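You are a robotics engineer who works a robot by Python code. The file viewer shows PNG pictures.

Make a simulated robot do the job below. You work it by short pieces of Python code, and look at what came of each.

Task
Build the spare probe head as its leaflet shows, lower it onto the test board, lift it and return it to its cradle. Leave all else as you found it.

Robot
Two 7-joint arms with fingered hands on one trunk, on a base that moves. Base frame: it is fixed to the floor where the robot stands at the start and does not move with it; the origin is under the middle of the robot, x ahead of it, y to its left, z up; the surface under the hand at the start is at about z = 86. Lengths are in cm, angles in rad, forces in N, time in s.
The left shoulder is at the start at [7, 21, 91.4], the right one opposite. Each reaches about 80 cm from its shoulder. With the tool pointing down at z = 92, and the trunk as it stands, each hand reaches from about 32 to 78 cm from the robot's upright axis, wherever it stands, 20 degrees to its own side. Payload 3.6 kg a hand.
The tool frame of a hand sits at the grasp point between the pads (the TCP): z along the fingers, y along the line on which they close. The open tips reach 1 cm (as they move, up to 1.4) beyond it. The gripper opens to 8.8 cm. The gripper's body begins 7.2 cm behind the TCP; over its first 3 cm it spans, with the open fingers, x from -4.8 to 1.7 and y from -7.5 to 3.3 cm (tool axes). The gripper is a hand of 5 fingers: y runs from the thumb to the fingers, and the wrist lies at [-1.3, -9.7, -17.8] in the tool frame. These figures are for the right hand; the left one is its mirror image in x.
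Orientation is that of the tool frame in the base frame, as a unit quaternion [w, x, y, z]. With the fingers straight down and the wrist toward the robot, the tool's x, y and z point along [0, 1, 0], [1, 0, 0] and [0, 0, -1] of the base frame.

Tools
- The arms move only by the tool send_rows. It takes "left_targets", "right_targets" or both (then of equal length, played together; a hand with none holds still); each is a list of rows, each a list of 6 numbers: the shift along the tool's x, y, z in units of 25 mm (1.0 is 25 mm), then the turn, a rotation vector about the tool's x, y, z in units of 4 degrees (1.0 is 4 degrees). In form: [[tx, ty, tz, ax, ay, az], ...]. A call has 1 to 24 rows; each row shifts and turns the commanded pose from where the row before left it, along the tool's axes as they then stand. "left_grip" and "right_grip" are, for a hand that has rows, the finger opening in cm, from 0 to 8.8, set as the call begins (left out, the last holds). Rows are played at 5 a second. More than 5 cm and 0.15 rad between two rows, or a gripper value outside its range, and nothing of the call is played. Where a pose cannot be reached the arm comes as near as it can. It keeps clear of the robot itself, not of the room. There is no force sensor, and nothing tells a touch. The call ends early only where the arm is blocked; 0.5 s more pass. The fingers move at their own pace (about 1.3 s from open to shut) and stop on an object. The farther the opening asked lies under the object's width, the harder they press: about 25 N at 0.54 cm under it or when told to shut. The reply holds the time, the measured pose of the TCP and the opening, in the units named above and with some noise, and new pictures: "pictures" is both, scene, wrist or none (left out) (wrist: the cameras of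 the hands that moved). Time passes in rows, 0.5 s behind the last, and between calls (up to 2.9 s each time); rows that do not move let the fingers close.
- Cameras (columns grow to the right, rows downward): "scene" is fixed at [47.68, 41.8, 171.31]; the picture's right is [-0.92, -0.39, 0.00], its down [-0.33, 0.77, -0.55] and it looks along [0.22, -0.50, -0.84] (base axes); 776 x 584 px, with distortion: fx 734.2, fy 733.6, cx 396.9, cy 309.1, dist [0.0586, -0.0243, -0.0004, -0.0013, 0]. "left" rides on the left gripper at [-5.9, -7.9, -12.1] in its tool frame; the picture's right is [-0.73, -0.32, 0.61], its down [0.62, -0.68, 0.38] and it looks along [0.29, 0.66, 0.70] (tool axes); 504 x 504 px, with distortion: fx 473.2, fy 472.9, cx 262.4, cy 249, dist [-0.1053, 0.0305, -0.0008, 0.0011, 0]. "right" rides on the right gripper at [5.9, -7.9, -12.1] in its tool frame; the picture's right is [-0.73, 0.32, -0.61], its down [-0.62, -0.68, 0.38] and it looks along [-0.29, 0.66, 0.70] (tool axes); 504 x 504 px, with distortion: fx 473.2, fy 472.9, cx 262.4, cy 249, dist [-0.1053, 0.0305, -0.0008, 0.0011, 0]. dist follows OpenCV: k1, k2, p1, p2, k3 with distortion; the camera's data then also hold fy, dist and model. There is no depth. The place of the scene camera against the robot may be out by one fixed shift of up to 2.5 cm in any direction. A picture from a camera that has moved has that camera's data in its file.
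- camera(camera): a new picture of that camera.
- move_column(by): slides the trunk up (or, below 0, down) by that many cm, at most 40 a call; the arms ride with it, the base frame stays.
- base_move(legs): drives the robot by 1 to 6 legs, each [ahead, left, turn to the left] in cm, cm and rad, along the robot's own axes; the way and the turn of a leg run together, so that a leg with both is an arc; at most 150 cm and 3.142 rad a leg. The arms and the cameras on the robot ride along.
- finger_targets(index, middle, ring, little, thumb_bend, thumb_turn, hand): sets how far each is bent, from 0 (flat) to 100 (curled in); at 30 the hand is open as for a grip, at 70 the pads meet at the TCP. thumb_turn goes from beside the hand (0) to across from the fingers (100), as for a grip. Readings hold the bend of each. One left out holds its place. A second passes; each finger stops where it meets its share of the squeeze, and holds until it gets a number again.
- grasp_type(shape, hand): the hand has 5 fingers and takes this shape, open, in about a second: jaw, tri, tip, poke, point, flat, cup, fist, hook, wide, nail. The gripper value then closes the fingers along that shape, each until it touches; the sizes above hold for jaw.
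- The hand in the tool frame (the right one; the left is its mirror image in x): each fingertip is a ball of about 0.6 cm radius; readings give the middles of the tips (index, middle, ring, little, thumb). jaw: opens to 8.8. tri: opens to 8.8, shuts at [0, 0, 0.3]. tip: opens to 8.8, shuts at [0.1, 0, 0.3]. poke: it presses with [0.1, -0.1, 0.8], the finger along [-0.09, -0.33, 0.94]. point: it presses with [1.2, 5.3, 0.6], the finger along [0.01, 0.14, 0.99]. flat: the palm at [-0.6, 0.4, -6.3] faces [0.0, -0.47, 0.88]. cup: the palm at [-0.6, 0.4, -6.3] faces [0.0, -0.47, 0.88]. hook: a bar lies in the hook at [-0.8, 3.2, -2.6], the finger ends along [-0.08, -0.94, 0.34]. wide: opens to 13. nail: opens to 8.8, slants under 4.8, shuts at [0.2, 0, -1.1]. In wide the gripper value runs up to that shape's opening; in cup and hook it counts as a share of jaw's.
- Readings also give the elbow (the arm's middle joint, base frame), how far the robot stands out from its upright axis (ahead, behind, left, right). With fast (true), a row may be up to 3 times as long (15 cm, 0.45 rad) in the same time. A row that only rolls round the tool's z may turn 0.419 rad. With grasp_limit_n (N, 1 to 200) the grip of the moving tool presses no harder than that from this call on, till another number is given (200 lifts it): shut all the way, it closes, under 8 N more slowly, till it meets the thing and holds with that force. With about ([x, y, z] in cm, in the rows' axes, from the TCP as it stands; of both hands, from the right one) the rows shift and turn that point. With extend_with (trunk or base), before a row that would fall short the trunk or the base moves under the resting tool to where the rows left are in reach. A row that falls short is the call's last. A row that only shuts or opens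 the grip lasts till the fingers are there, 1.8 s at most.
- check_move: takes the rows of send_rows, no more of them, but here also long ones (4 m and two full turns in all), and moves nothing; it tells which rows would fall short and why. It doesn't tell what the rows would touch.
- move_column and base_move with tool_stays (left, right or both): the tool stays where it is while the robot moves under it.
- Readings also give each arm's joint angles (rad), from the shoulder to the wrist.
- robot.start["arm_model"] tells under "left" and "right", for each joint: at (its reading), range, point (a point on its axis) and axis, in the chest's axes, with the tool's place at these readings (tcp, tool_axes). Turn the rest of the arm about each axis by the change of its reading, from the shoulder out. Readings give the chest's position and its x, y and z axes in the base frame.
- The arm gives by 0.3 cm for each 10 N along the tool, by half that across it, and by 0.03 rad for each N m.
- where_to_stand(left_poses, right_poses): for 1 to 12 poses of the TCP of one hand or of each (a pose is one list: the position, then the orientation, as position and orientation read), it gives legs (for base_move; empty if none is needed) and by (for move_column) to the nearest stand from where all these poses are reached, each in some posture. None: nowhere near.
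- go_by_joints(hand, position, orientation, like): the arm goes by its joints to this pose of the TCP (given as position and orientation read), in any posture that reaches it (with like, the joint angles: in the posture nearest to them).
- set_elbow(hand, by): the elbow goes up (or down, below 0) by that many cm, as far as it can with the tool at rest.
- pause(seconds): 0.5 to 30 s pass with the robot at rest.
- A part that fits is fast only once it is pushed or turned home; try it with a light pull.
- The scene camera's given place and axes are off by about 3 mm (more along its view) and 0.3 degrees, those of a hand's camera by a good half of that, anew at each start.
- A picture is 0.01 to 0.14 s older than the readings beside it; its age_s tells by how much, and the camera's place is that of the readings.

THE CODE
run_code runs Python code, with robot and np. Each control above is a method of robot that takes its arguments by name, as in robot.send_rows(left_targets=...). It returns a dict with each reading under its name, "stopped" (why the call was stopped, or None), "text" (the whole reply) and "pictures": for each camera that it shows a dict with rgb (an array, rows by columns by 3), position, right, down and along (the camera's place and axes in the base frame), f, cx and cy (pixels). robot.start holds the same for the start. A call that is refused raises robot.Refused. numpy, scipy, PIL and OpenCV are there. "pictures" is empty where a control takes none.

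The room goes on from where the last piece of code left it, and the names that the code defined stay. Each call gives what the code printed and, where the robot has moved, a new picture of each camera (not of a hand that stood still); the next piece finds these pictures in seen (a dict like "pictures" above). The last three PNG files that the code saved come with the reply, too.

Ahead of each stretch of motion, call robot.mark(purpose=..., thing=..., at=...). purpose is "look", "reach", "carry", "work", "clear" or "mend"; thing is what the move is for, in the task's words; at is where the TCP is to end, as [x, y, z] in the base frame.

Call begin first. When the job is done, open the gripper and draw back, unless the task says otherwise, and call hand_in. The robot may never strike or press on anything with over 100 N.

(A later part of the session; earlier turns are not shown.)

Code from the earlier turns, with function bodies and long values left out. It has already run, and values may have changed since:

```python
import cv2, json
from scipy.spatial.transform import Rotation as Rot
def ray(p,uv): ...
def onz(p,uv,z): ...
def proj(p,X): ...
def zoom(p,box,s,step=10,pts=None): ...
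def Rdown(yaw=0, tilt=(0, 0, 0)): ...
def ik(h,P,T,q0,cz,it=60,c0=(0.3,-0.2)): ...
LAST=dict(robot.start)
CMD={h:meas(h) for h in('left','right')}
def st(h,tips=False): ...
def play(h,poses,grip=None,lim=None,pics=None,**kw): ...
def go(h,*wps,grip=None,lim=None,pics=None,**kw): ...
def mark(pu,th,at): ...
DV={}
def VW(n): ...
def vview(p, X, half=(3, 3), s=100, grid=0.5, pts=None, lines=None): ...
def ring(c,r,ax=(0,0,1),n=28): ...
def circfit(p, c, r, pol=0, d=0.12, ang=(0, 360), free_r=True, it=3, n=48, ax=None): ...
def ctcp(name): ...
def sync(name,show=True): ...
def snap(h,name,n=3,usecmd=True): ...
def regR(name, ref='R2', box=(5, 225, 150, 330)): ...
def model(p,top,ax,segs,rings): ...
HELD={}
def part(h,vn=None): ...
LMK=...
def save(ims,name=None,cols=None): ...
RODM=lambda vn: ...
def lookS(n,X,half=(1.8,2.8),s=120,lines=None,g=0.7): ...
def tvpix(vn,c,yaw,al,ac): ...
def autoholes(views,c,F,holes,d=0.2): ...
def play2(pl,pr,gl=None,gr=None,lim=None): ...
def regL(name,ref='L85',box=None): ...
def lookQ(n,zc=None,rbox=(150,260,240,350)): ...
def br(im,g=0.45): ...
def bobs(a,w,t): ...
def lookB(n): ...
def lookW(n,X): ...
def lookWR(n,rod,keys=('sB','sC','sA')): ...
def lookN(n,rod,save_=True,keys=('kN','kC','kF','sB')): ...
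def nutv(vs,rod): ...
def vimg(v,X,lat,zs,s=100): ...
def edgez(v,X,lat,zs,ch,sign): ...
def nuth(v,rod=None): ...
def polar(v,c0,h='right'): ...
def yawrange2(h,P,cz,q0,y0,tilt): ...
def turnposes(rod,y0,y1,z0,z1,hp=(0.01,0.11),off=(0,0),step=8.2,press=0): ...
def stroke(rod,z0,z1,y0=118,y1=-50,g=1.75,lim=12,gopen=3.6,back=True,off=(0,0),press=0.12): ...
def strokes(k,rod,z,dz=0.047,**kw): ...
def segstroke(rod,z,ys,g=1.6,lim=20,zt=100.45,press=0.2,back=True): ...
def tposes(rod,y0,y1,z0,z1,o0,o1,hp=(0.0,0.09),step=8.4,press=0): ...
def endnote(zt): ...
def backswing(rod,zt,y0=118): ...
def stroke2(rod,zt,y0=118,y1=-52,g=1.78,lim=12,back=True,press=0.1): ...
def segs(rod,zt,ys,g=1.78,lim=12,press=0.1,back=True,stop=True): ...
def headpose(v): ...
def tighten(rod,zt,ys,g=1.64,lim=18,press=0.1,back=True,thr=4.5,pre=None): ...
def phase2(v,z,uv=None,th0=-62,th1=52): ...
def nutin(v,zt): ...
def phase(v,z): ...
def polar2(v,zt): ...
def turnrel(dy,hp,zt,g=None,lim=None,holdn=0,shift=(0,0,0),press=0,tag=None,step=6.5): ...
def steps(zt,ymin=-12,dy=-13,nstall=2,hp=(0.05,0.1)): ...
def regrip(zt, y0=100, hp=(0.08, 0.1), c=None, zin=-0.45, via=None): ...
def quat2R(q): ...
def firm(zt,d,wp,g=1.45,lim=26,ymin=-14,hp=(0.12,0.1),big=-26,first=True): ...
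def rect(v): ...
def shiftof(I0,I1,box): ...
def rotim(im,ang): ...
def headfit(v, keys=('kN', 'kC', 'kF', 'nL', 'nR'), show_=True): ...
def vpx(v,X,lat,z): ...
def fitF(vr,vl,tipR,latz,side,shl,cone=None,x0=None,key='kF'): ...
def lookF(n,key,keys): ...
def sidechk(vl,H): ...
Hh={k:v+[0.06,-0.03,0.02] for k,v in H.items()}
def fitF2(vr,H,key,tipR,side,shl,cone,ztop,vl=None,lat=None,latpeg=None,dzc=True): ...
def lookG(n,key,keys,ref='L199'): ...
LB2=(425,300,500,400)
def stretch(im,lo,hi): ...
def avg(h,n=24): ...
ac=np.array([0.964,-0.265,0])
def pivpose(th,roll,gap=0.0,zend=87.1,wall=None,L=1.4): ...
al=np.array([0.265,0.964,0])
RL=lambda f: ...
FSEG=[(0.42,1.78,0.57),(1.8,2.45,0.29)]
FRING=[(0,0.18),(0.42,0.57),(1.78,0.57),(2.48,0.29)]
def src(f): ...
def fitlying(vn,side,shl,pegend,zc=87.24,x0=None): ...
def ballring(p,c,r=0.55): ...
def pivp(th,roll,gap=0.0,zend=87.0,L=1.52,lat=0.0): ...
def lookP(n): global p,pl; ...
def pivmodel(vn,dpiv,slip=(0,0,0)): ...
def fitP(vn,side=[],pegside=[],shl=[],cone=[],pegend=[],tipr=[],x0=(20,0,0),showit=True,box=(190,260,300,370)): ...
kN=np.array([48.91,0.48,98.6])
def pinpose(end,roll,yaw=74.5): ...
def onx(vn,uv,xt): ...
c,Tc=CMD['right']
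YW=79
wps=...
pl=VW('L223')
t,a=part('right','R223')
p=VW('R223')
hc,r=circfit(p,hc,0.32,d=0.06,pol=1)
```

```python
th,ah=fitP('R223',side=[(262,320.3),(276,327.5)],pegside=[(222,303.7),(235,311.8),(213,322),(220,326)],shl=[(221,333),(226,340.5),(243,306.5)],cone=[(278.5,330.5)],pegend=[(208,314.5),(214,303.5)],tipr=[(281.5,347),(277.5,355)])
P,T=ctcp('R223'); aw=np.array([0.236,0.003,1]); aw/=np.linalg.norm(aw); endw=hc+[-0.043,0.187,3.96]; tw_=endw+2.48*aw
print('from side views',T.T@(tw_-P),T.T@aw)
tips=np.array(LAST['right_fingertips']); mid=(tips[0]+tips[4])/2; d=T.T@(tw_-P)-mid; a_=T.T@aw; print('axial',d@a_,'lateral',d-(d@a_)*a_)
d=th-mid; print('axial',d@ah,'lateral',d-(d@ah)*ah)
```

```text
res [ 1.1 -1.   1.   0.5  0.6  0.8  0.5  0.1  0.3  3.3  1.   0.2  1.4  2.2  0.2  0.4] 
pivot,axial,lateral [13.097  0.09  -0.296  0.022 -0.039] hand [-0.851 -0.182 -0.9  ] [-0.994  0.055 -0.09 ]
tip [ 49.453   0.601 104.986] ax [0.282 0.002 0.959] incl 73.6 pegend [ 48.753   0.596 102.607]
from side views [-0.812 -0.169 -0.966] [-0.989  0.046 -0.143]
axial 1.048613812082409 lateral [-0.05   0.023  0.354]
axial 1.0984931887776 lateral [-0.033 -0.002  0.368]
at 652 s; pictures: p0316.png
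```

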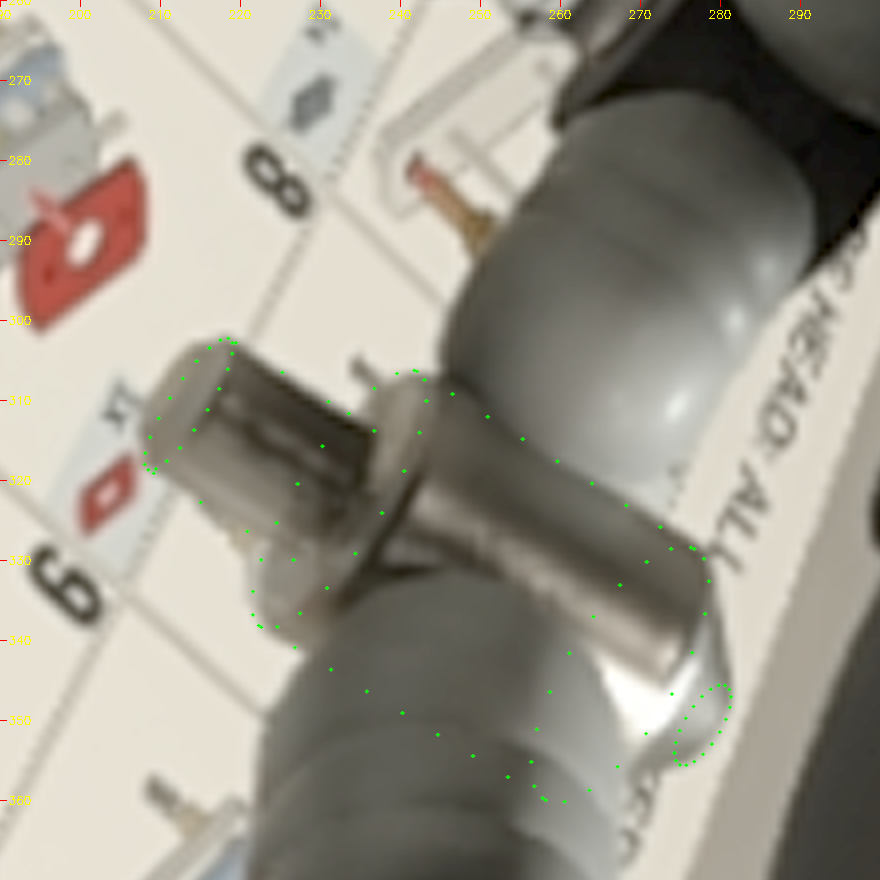

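```python
HELD['right']=(T.T@(tw_-P),T.T@aw); sync('R223'); hN=hc.copy()
tg=pinpose(hN+[-0.02,0,0.26],71,YW); c,Tc=CMD['right']
go('right',(tg[0]+[0,0,1.2],tg[1]),tg,v=1.6,acc=1.0,blend=0.6); st('right',True)
def lookN(n,zc=1.2):
    global p,pl
    snap('right',f'R{n}',12); snap('left',f'L{n}',10,usecmd=False); regR(f'L{n}',ref='L199',box=LB2); DV[f'R{n}']=DV['R191'].copy(); p=VW(f'R{n}'); pl=VW(f'L{n}')
    save([br(vview(p,hN+[0,0,zc],(2.5,1.8),220,0.25),0.55),br(vview(pl,Hh['kN']+[0,0,zc],(1.5,1.8),220,0.25),0.5)])
lookN(224)
```

```text
R223 tcp [ 50.009   0.681 103.867] yaw 79.2 off [-0.416  0.18   0.08 ] [0.02 0.06 0.11] reading-cam [ 0.081 -0.071  0.013]
right t 653.5 p [ 50.29   0.43 100.33] yaw 78.8 err [-0.107  0.111  0.198] rot [ 0.12  0.03 -0.1 ] w 0.6 q [1.78, 0.55, -1.763, 2.325, 0.293, -1.243, 0.309] cz 107.17
  tips [[0.39, 0.71, -1.1], [-0.71, -0.23, -4.62], [-2.12, -0.36, -5.4], [-3.17, -0.53, -5.81], [0.31, -1.19, -1.21]] bend [75.0, 99.0, 100.0, 100.0, 50.0, 100.0]
shift -1.04 -0.17 q 0.97
at 653 s; pictures: scene, right, p0317.png
```

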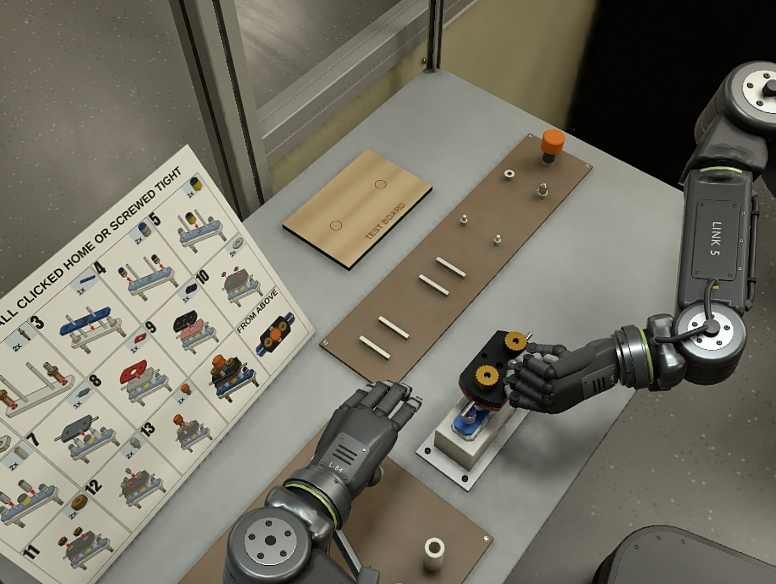

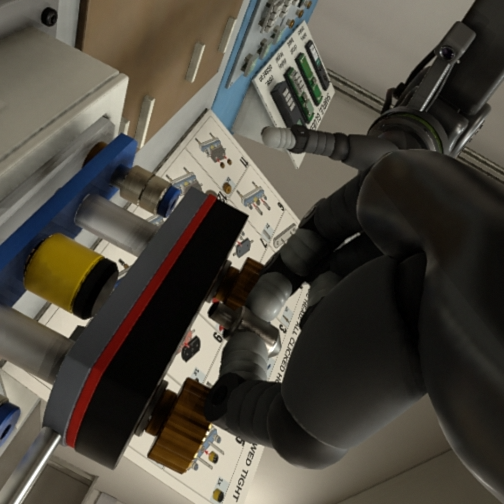

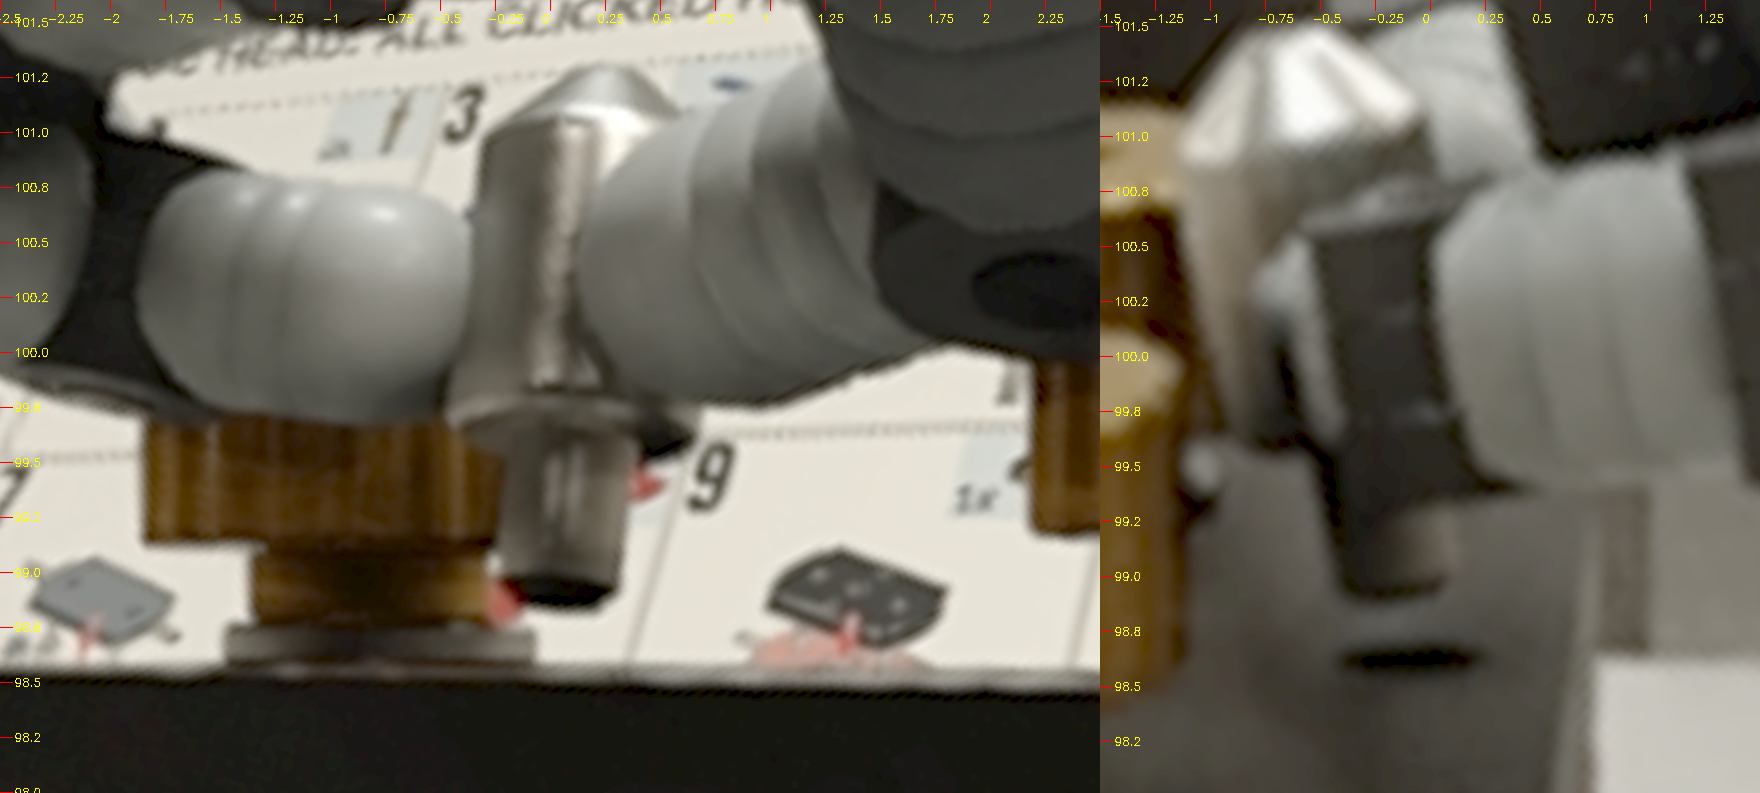

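```python
def vsample(p,X,lat,zs):
    d=X-p['position']; d[2]=0; d/=np.linalg.norm(d); e=np.array([d[1],-d[0],0])
    A,B=np.meshgrid(lat,zs); Q=np.c_[X[0]+A.ravel()*e[0],X[1]+A.ravel()*e[1],B.ravel()]; uv=proj(p,Q).astype(np.float32)
    return cv2.remap(p['rgb'].astype(np.float32),uv[:,0].reshape(A.shape),uv[:,1].reshape(A.shape),cv2.INTER_CUBIC),e
def vedge(p,X,l0,z0,z1,w=0.12,slope=0.0):
    lat=np.arange(l0-w-0.1,l0+w+0.1,0.005); zs=np.linspace(z0,z1,15); pr=0
    for z in zs: pr=pr+vsample(p,X,lat+slope*(z-zs.mean()),np.array([z]))[0][0]
    g=np.linalg.norm(np.gradient(cv2.GaussianBlur(pr[:,None,:],(0,0),3)[:,0],axis=0),axis=1); m=np.abs(lat-l0)<w; i=np.argmax(g*m); k=slice(max(i-8,0),i+9); wgt=np.maximum(g[k]-0.5*g[i],0)
    return float((lat[k]*wgt).sum()/wgt.sum())
def latof(p,X,Q):
    d=X-p['position']; d[2]=0; d/=np.linalg.norm(d); e=np.array([d[1],-d[0],0]); o=p['position']; return float(((o+(Q-o)*((X-o)@d)/((Q-o)@d))-X)@e)
def backlat(p,X,l,Q0):
    d=X-p['position']; d[2]=0; d/=np.linalg.norm(d); e=np.array([d[1],-d[0],0]); o=p['position']; W_=X+l*e; return o+(W_-o)*((Q0-o)@d)/((W_-o)@d)
p3=VW('R223'); nLc=hN+2.07*ac+2.8*al; nRc=hN+2.07*ac-2.8*al
eL=vedge(p3,hN,-1.94,100.0,100.6); eR=vedge(p3,hN,2.10,99.6,100.2); print(eL,eR,p3['position'],p['position'])
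QL=backlat(p3,hN,eL,nLc); QR=backlat(p3,hN,eR,nRc)
def holeR(p,z=(99.2,99.55),g=0.09):
    a=vedge(p,hN,latof(p,hN,QL)+g,*z,w=0.2)-latof(p,hN,QL); b=vedge(p,hN,latof(p,hN,QR)+g,z[0]+0.1,z[1]+0.1,w=0.2)-latof(p,hN,QR); print('hole lateral',round(a,3),round(b,3)); return (a+b)/2
h=holeR(p)
l=vedge(p,hN,-0.24,99.03,99.15,0.08,0.08); r=vedge(p,hN,0.33,99.03,99.2,0.08,0.08); print('peg',l,r,(l+r)/2-0.08*0.2-h)
X=Hh['kN']; hl=vedge(pl,X,-0.39,98.6,98.64,0.1); hr=vedge(pl,X,0.22,98.6,98.64,0.1); l=vedge(pl,X,-0.46,99.03,99.2,0.1,-0.2); r=vedge(pl,X,0.09,99.03,99.2,0.1,-0.2); print('L hole',hl,hr,'peg',l,r,(l+r)/2+0.2*0.14-(hl+hr)/2)
save([br(vview(p,hN+[0,0,0.5],(0.9,0.8),500,0.1),0.55),br(vview(pl,Hh['kN']+[0,0,0.5],(0.9,0.8),500,0.1),0.35)])
```

```text
-1.9531060071000523 2.0789233415209933 [ 35.259  -4.624 102.841] [35.388 -4.747 98.684]
hole lateral 0.054 0.085
peg -0.2795991936748508 0.34202748831303215 -0.05457665790261755
L hole -0.41651501972157123 0.24917271410525116 peg -0.4745102941740331 0.048086653973755104 -0.10154066729197897
at 653 s; pictures: p0318.png
```

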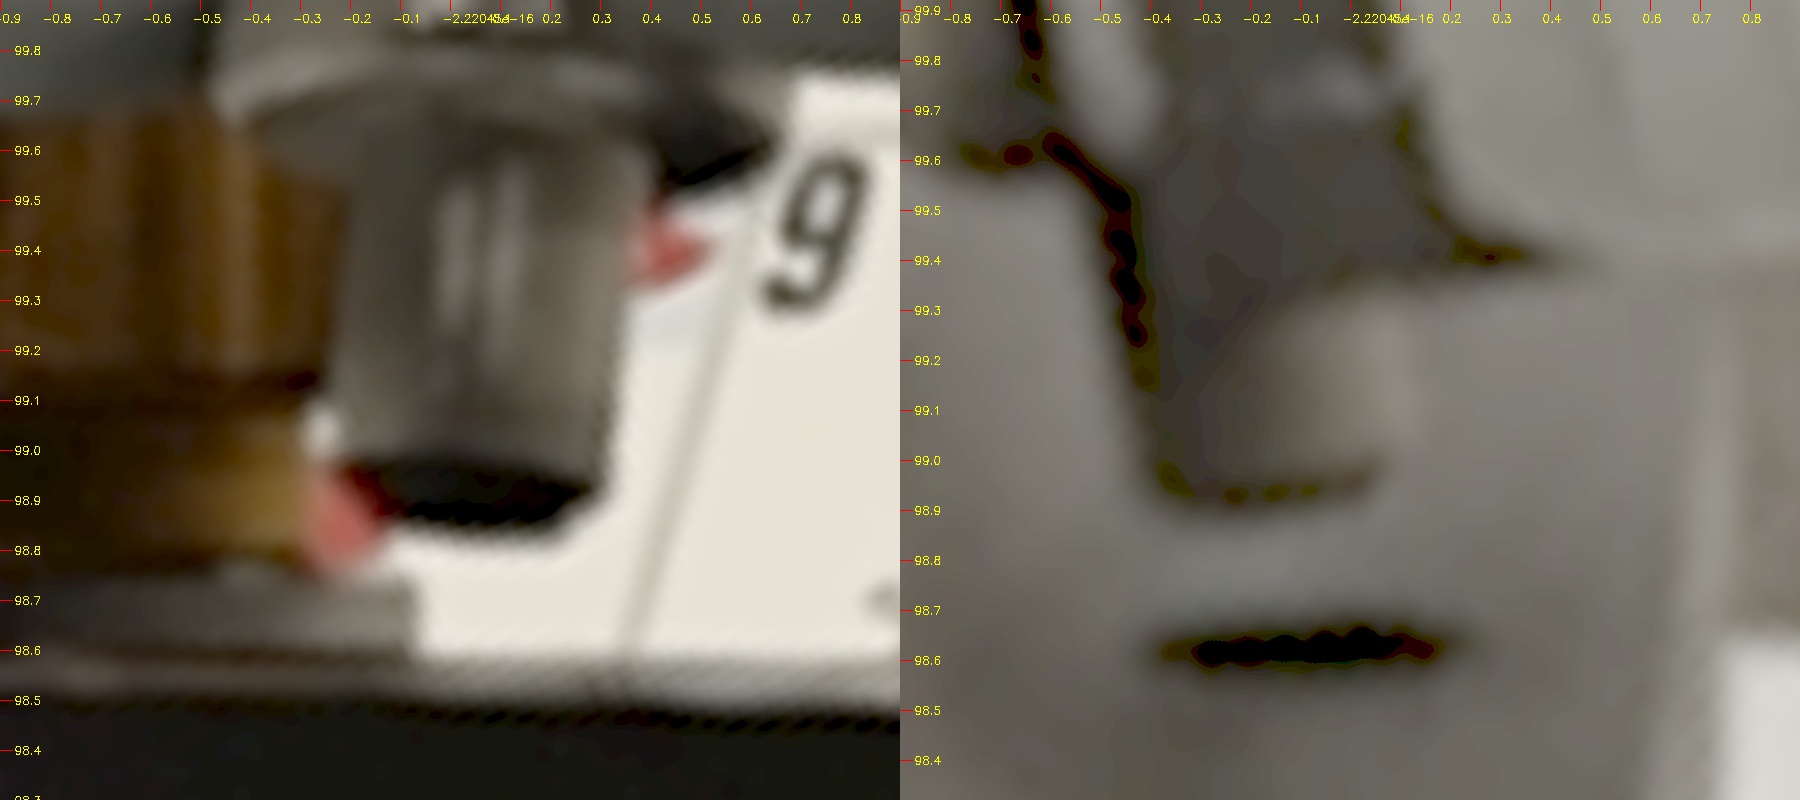

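```python
def relmove(d,droll=0.0,dtx=0.0,at=2.48):
    c,Tc=CMD['right']; e=HELD['right'][0]-at*HELD['right'][1]; T2=Tc@Rot.from_rotvec(np.radians([0,-droll,dtx])).as_matrix(); return (c+Tc@e+np.array(d)-T2@e,T2)
def solve2(lr,ll):
    return np.linalg.solve(np.array([[0.349,-0.937],[-0.979,0.203]]),np.array([lr,ll]))
go('right',relmove([-0.11,-0.08,-0.23],4),v=0.3,w=0.04,n=2); st('right')
def lookN(n,zc=0.6,half=(1.0,0.9),s=420):
    global p,pl
    snap('right',f'R{n}',12); snap('left',f'L{n}',10,usecmd=False); regR(f'L{n}',ref='L199',box=LB2); DV[f'R{n}']=DV['R191'].copy(); p=VW(f'R{n}'); pl=VW(f'L{n}')
    save([br(vview(p,hN+[0,0,1.2],(2.5,1.8),200,0.25),0.55),br(vview(pl,Hh['kN']+[0,0,1.2],(1.5,1.8),200,0.25),0.5)])
    save([br(vview(p,hN+[0,0,zc],half,s,0.1),0.55),br(vview(pl,Hh['kN']+[0,0,zc],half,s,0.1),0.35)])
lookN(225); h=holeR(p)
```

```text
right t 654.3 p [ 49.93   0.39 100.17] yaw 78.6 err [-0.261  0.132  0.194] rot [ 0.07  0.   -0.28] w 0.58 q [1.756, 0.543, -1.792, 2.346, 0.183, -1.286, 0.311] cz 107.17
shift -1.25 -0.3 q 0.96
hole lateral -0.024 -0.002
at 654 s; pictures: scene, right, p0319.png, p0320.png
```

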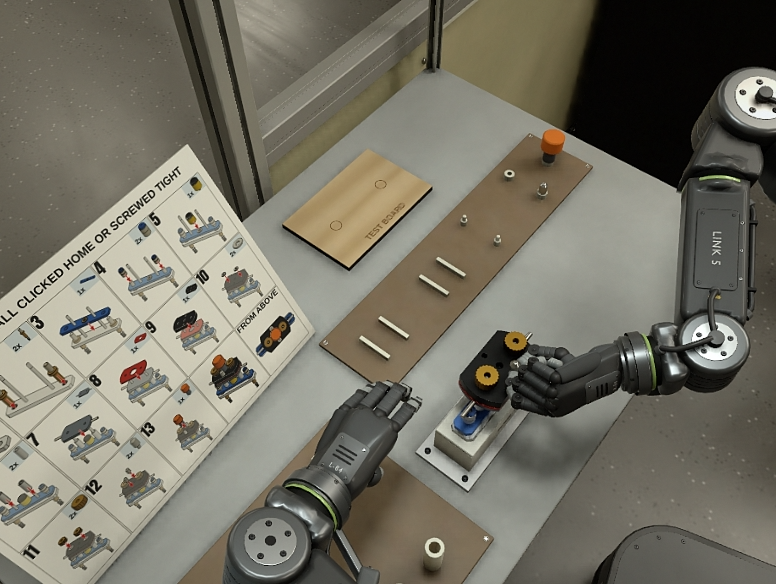

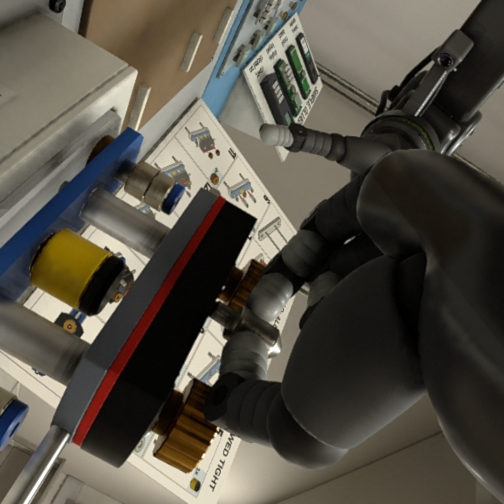

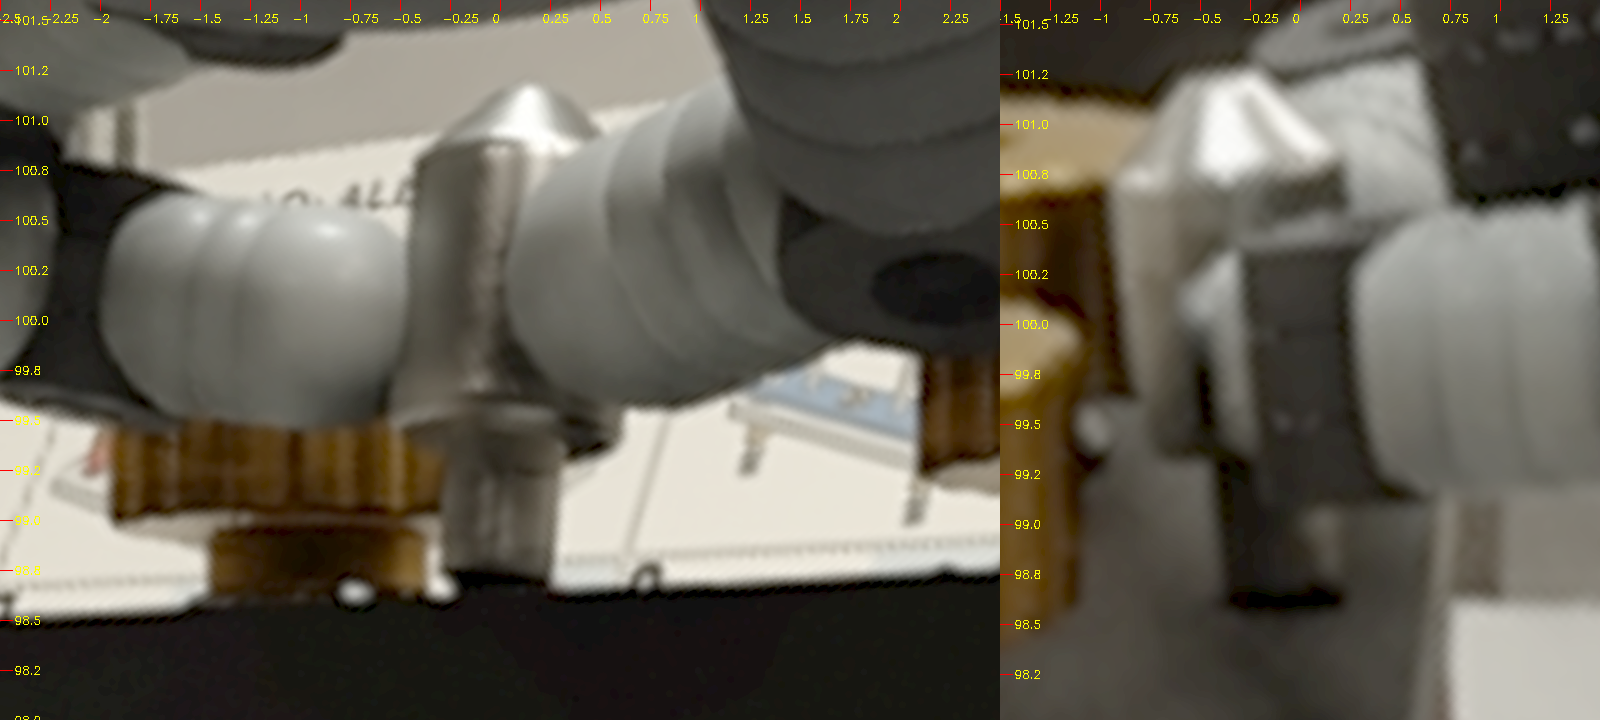

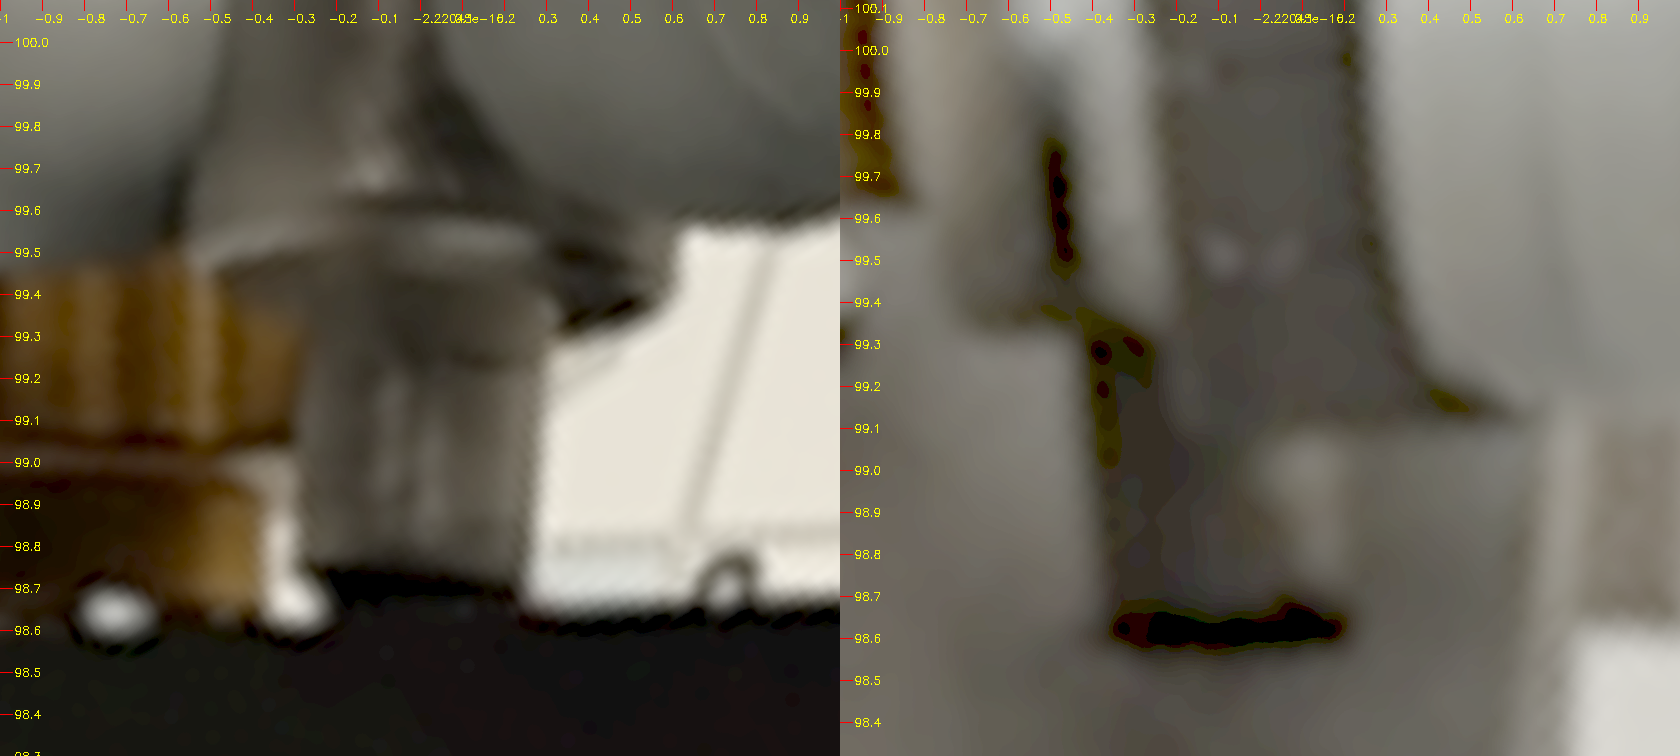

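```python
ps=[relmove([-0.005,-0.003,-0.13],1.5),relmove([-0.01,-0.005,-0.27],3.5),relmove([-0.005,-0.005,-0.43],5.3,-0.6),relmove([0,-0.005,-0.6],6.5,-1.0)]
print([ (T@HELD['right'][1]).round(3) for P,T in ps])
mark('work','steel fitting into the near hole',ps[-1][0])
play('right',ps); st('right',True); lookN(226); h=holeR(p)
```

```text
[array([0.098, 0.028, 0.995]), array([0.064, 0.034, 0.997]), array([0.035, 0.05 , 0.998]), array([0.015, 0.061, 0.998])]
right t 655.7 p [49.7   0.43 99.65] yaw 79.0 err [-0.331  0.116  0.173] rot [ 0.01 -0.06 -0.09] w 0.58 q [1.723, 0.525, -1.85, 2.361, 0.024, -1.344, 0.288] cz 107.36
  tips [[0.31, 0.73, -0.98], [-0.71, -0.23, -4.62], [-2.12, -0.36, -5.4], [-3.17, -0.53, -5.81], [0.21, -1.22, -1.19]] bend [75.0, 99.0, 100.0, 100.0, 50.0, 100.0]
shift -1.58 0.22 q 0.96
hole lateral 0.209 -0.018
at 656 s; pictures: scene, right, p0321.png, p0322.png
```

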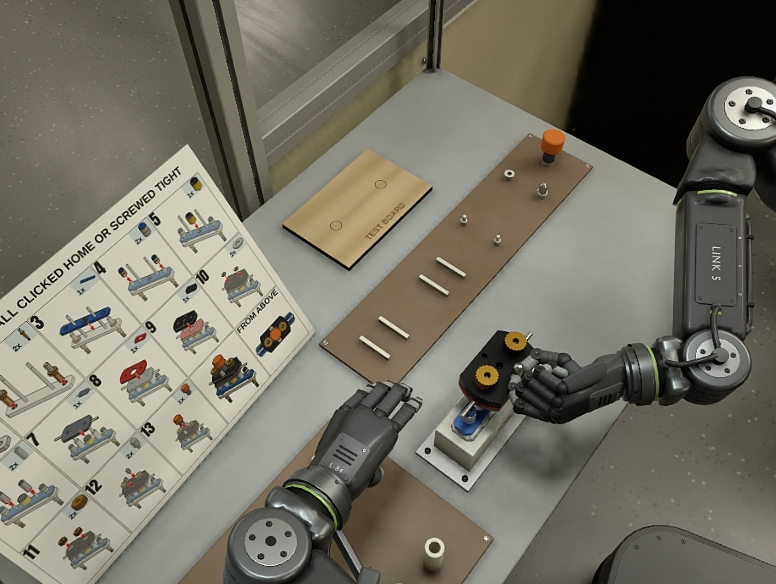

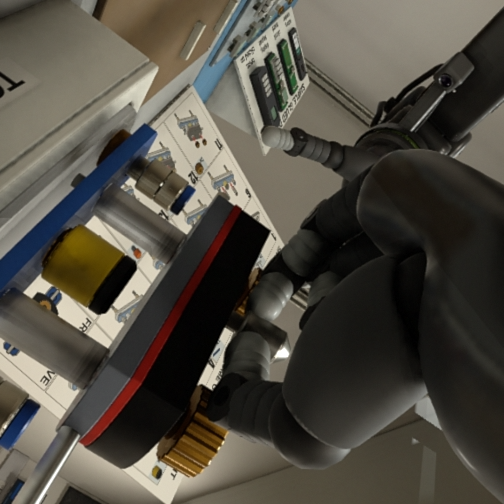

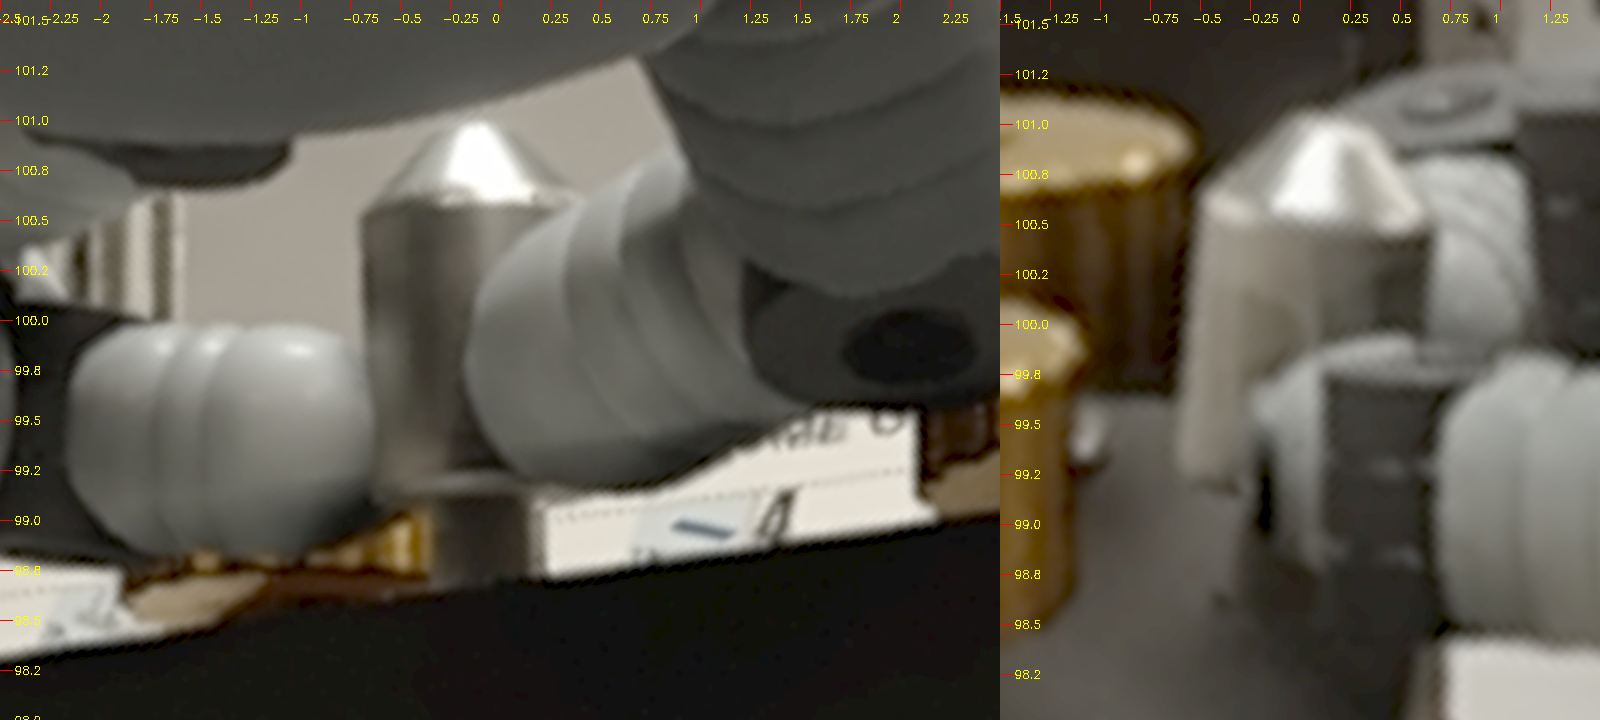

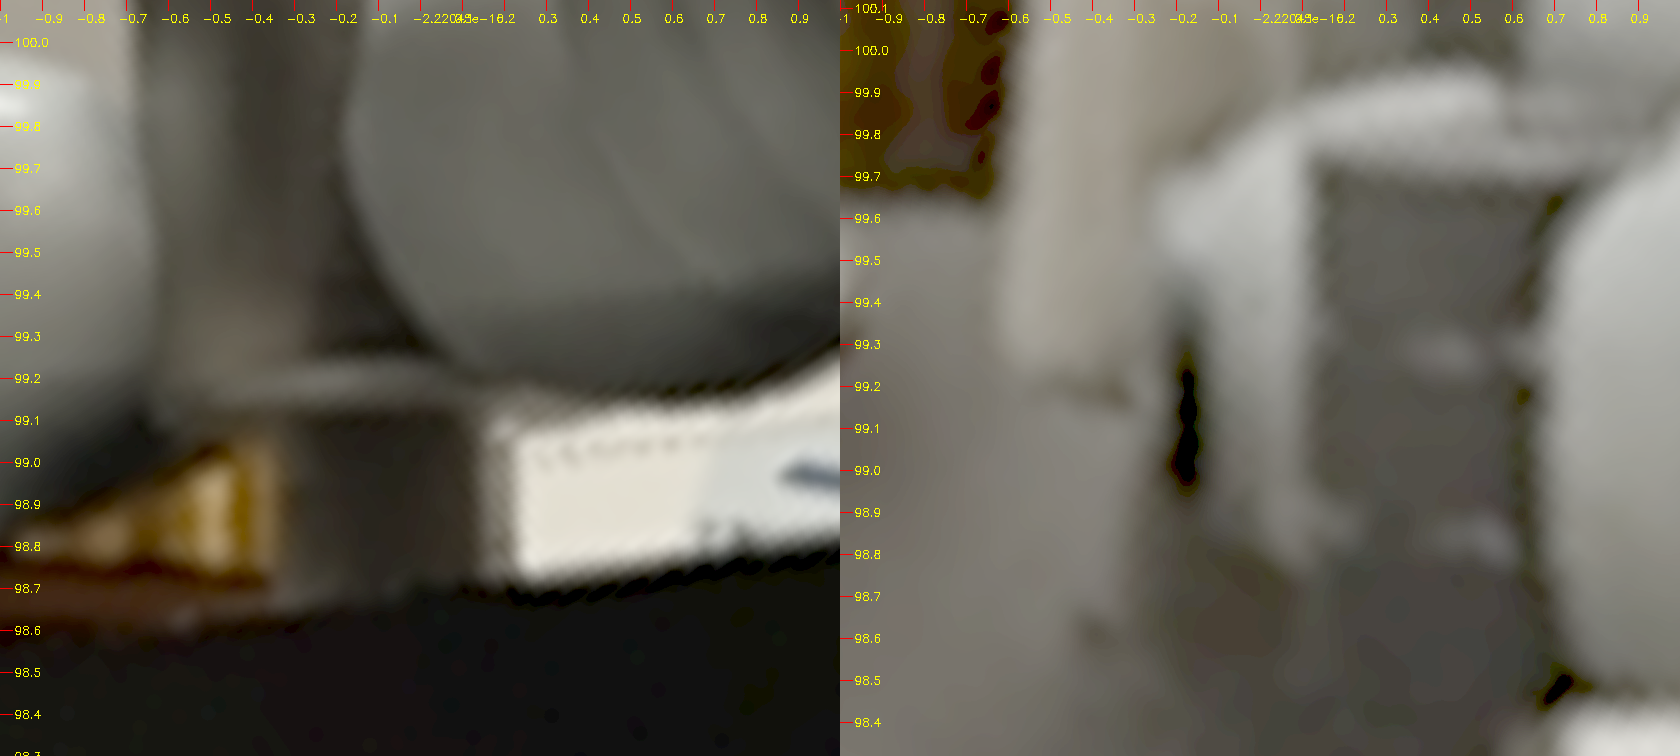

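```python
ps=[relmove([0.04,-0.015,0.0],-1.0,at=2.1),relmove([0.09,-0.03,-0.02],-2.0,at=2.1)]
play('right',ps); st('right',True); lookN(227); h=holeR(p,z=(99.3,99.4))
```

```text
right t 656.4 p [49.64  0.44 99.6 ] yaw 79.2 err [-0.52   0.164  0.174] rot [-0.18 -0.17  0.1 ] w 0.58 q [1.73, 0.529, -1.834, 2.356, 0.072, -1.325, 0.288] cz 107.36
  tips [[0.31, 0.73, -0.98], [-0.71, -0.23, -4.62], [-2.12, -0.36, -5.4], [-3.17, -0.53, -5.81], [0.21, -1.22, -1.19]] bend [75.0, 99.0, 100.0, 100.0, 50.0, 100.0]
shift -1.27 0.04 q 0.97
hole lateral 0.205 0.05
at 656 s; pictures: scene, p0323.png, p0324.png
```

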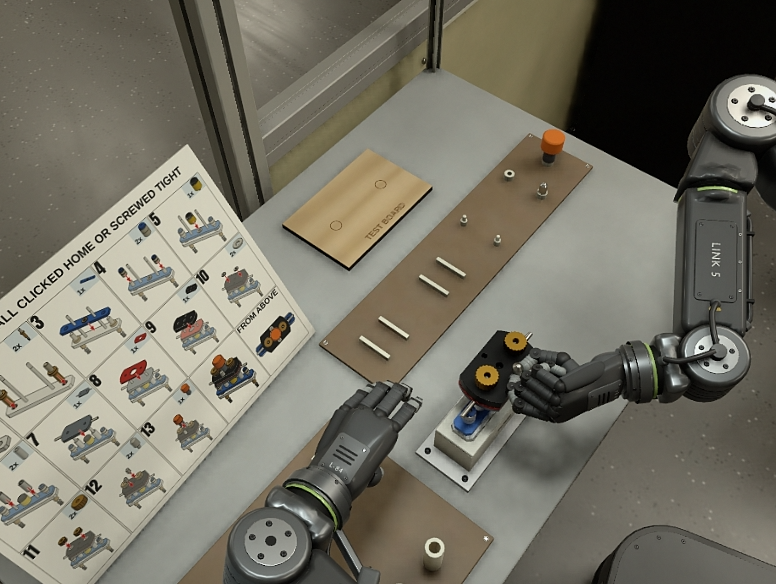

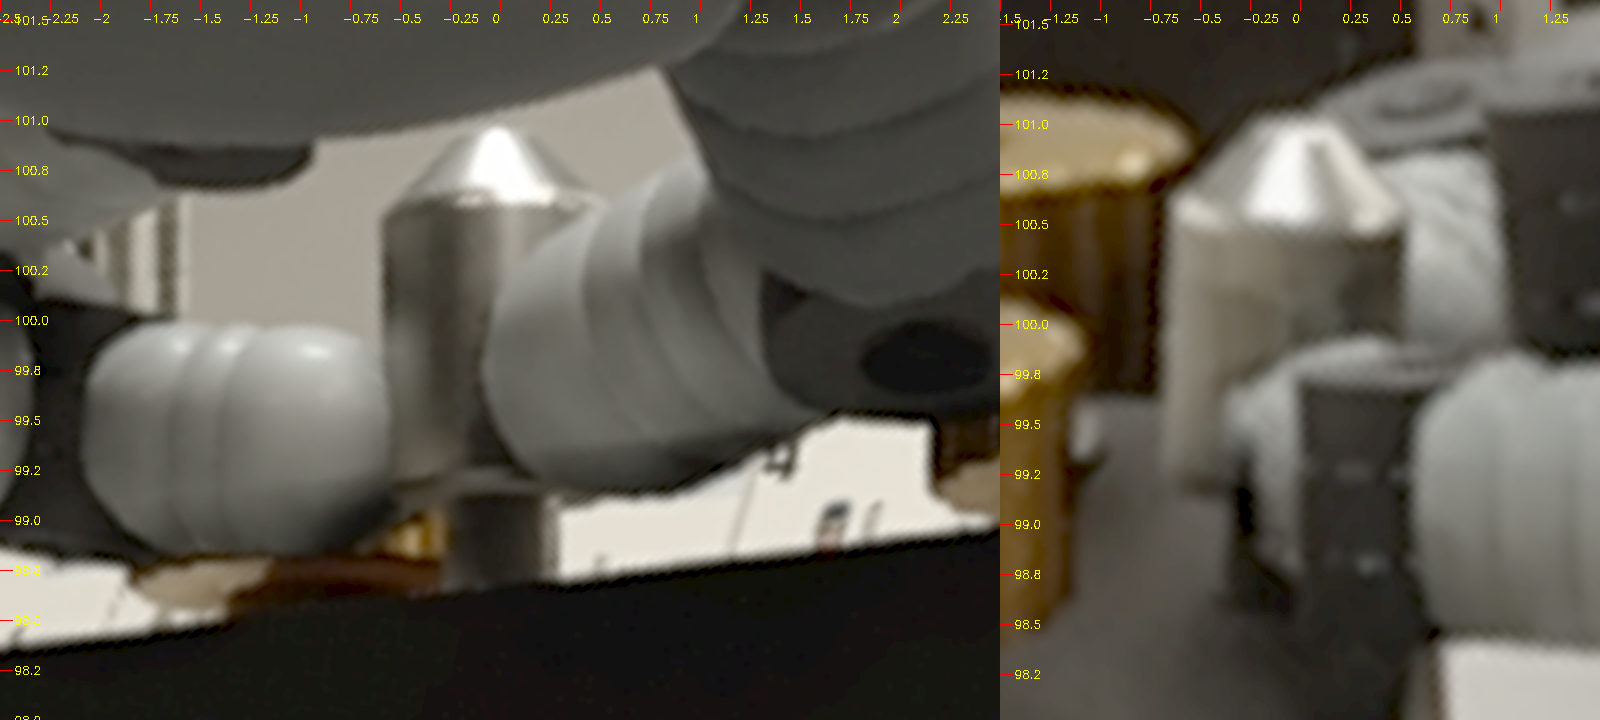

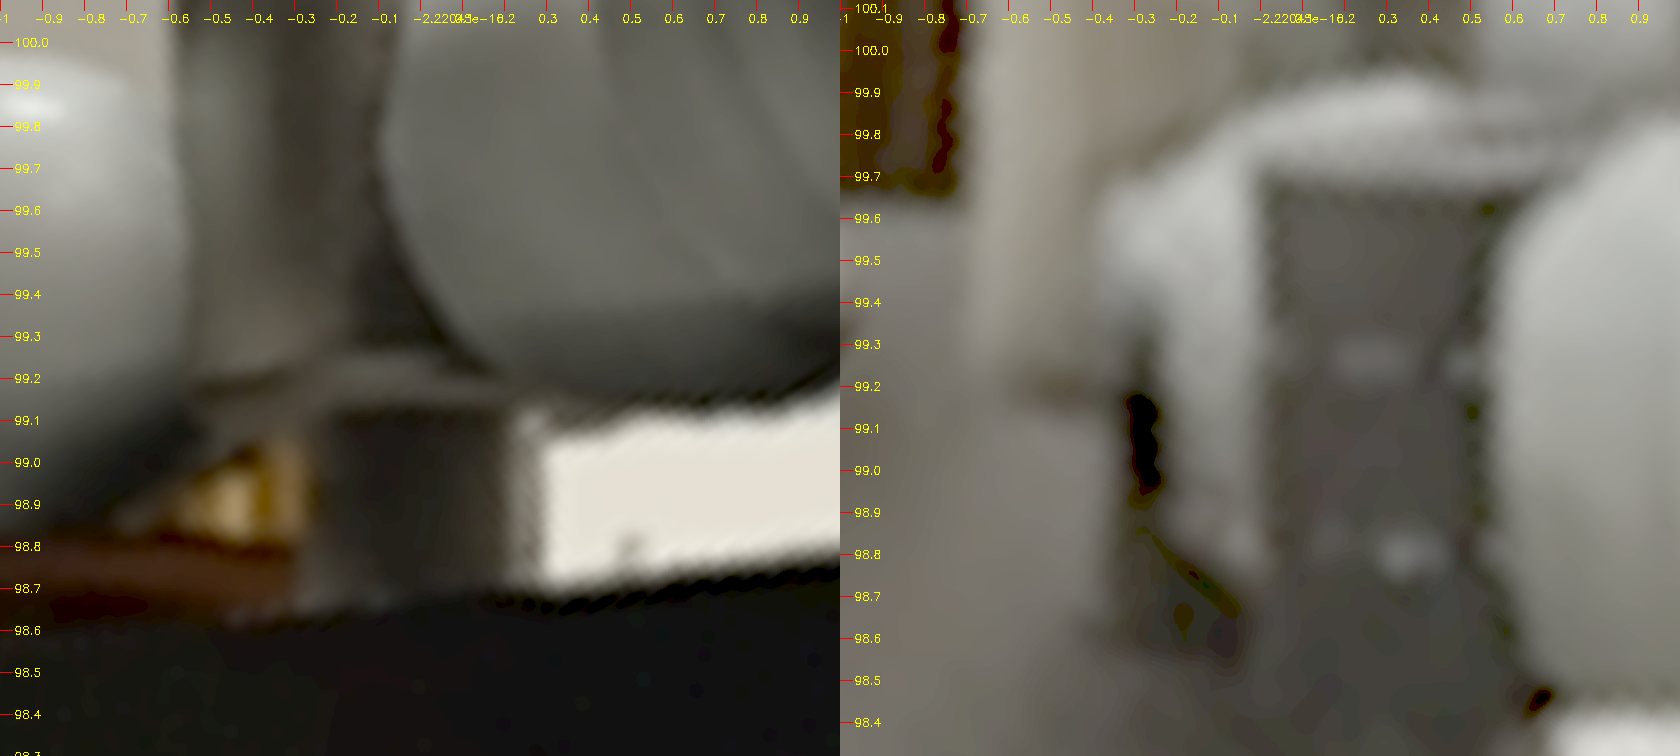

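```python
ps=[relmove([0.0,-0.03,-0.06],0,at=2.1),relmove([0.0,-0.04,-0.17],0,at=2.1)]
play('right',ps); st('right',True); lookN(228); h=holeR(p,z=(99.3,99.4))
```

```text
right t 657.2 p [49.83  0.36 99.4 ] yaw 79.2 err [-0.33   0.124  0.144] rot [-0.19 -0.24  0.09] w 0.57 q [1.726, 0.531, -1.836, 2.356, 0.066, -1.325, 0.29] cz 107.37
  tips [[0.31, 0.73, -0.98], [-0.71, -0.23, -4.62], [-2.12, -0.36, -5.4], [-3.17, -0.53, -5.81], [0.21, -1.22, -1.19]] bend [75.0, 99.0, 100.0, 100.0, 50.0, 100.0]
shift -1.35 0.05 q 0.96
hole lateral 0.245 0.251
at 657 s; pictures: scene, p0325.png, p0326.png
```

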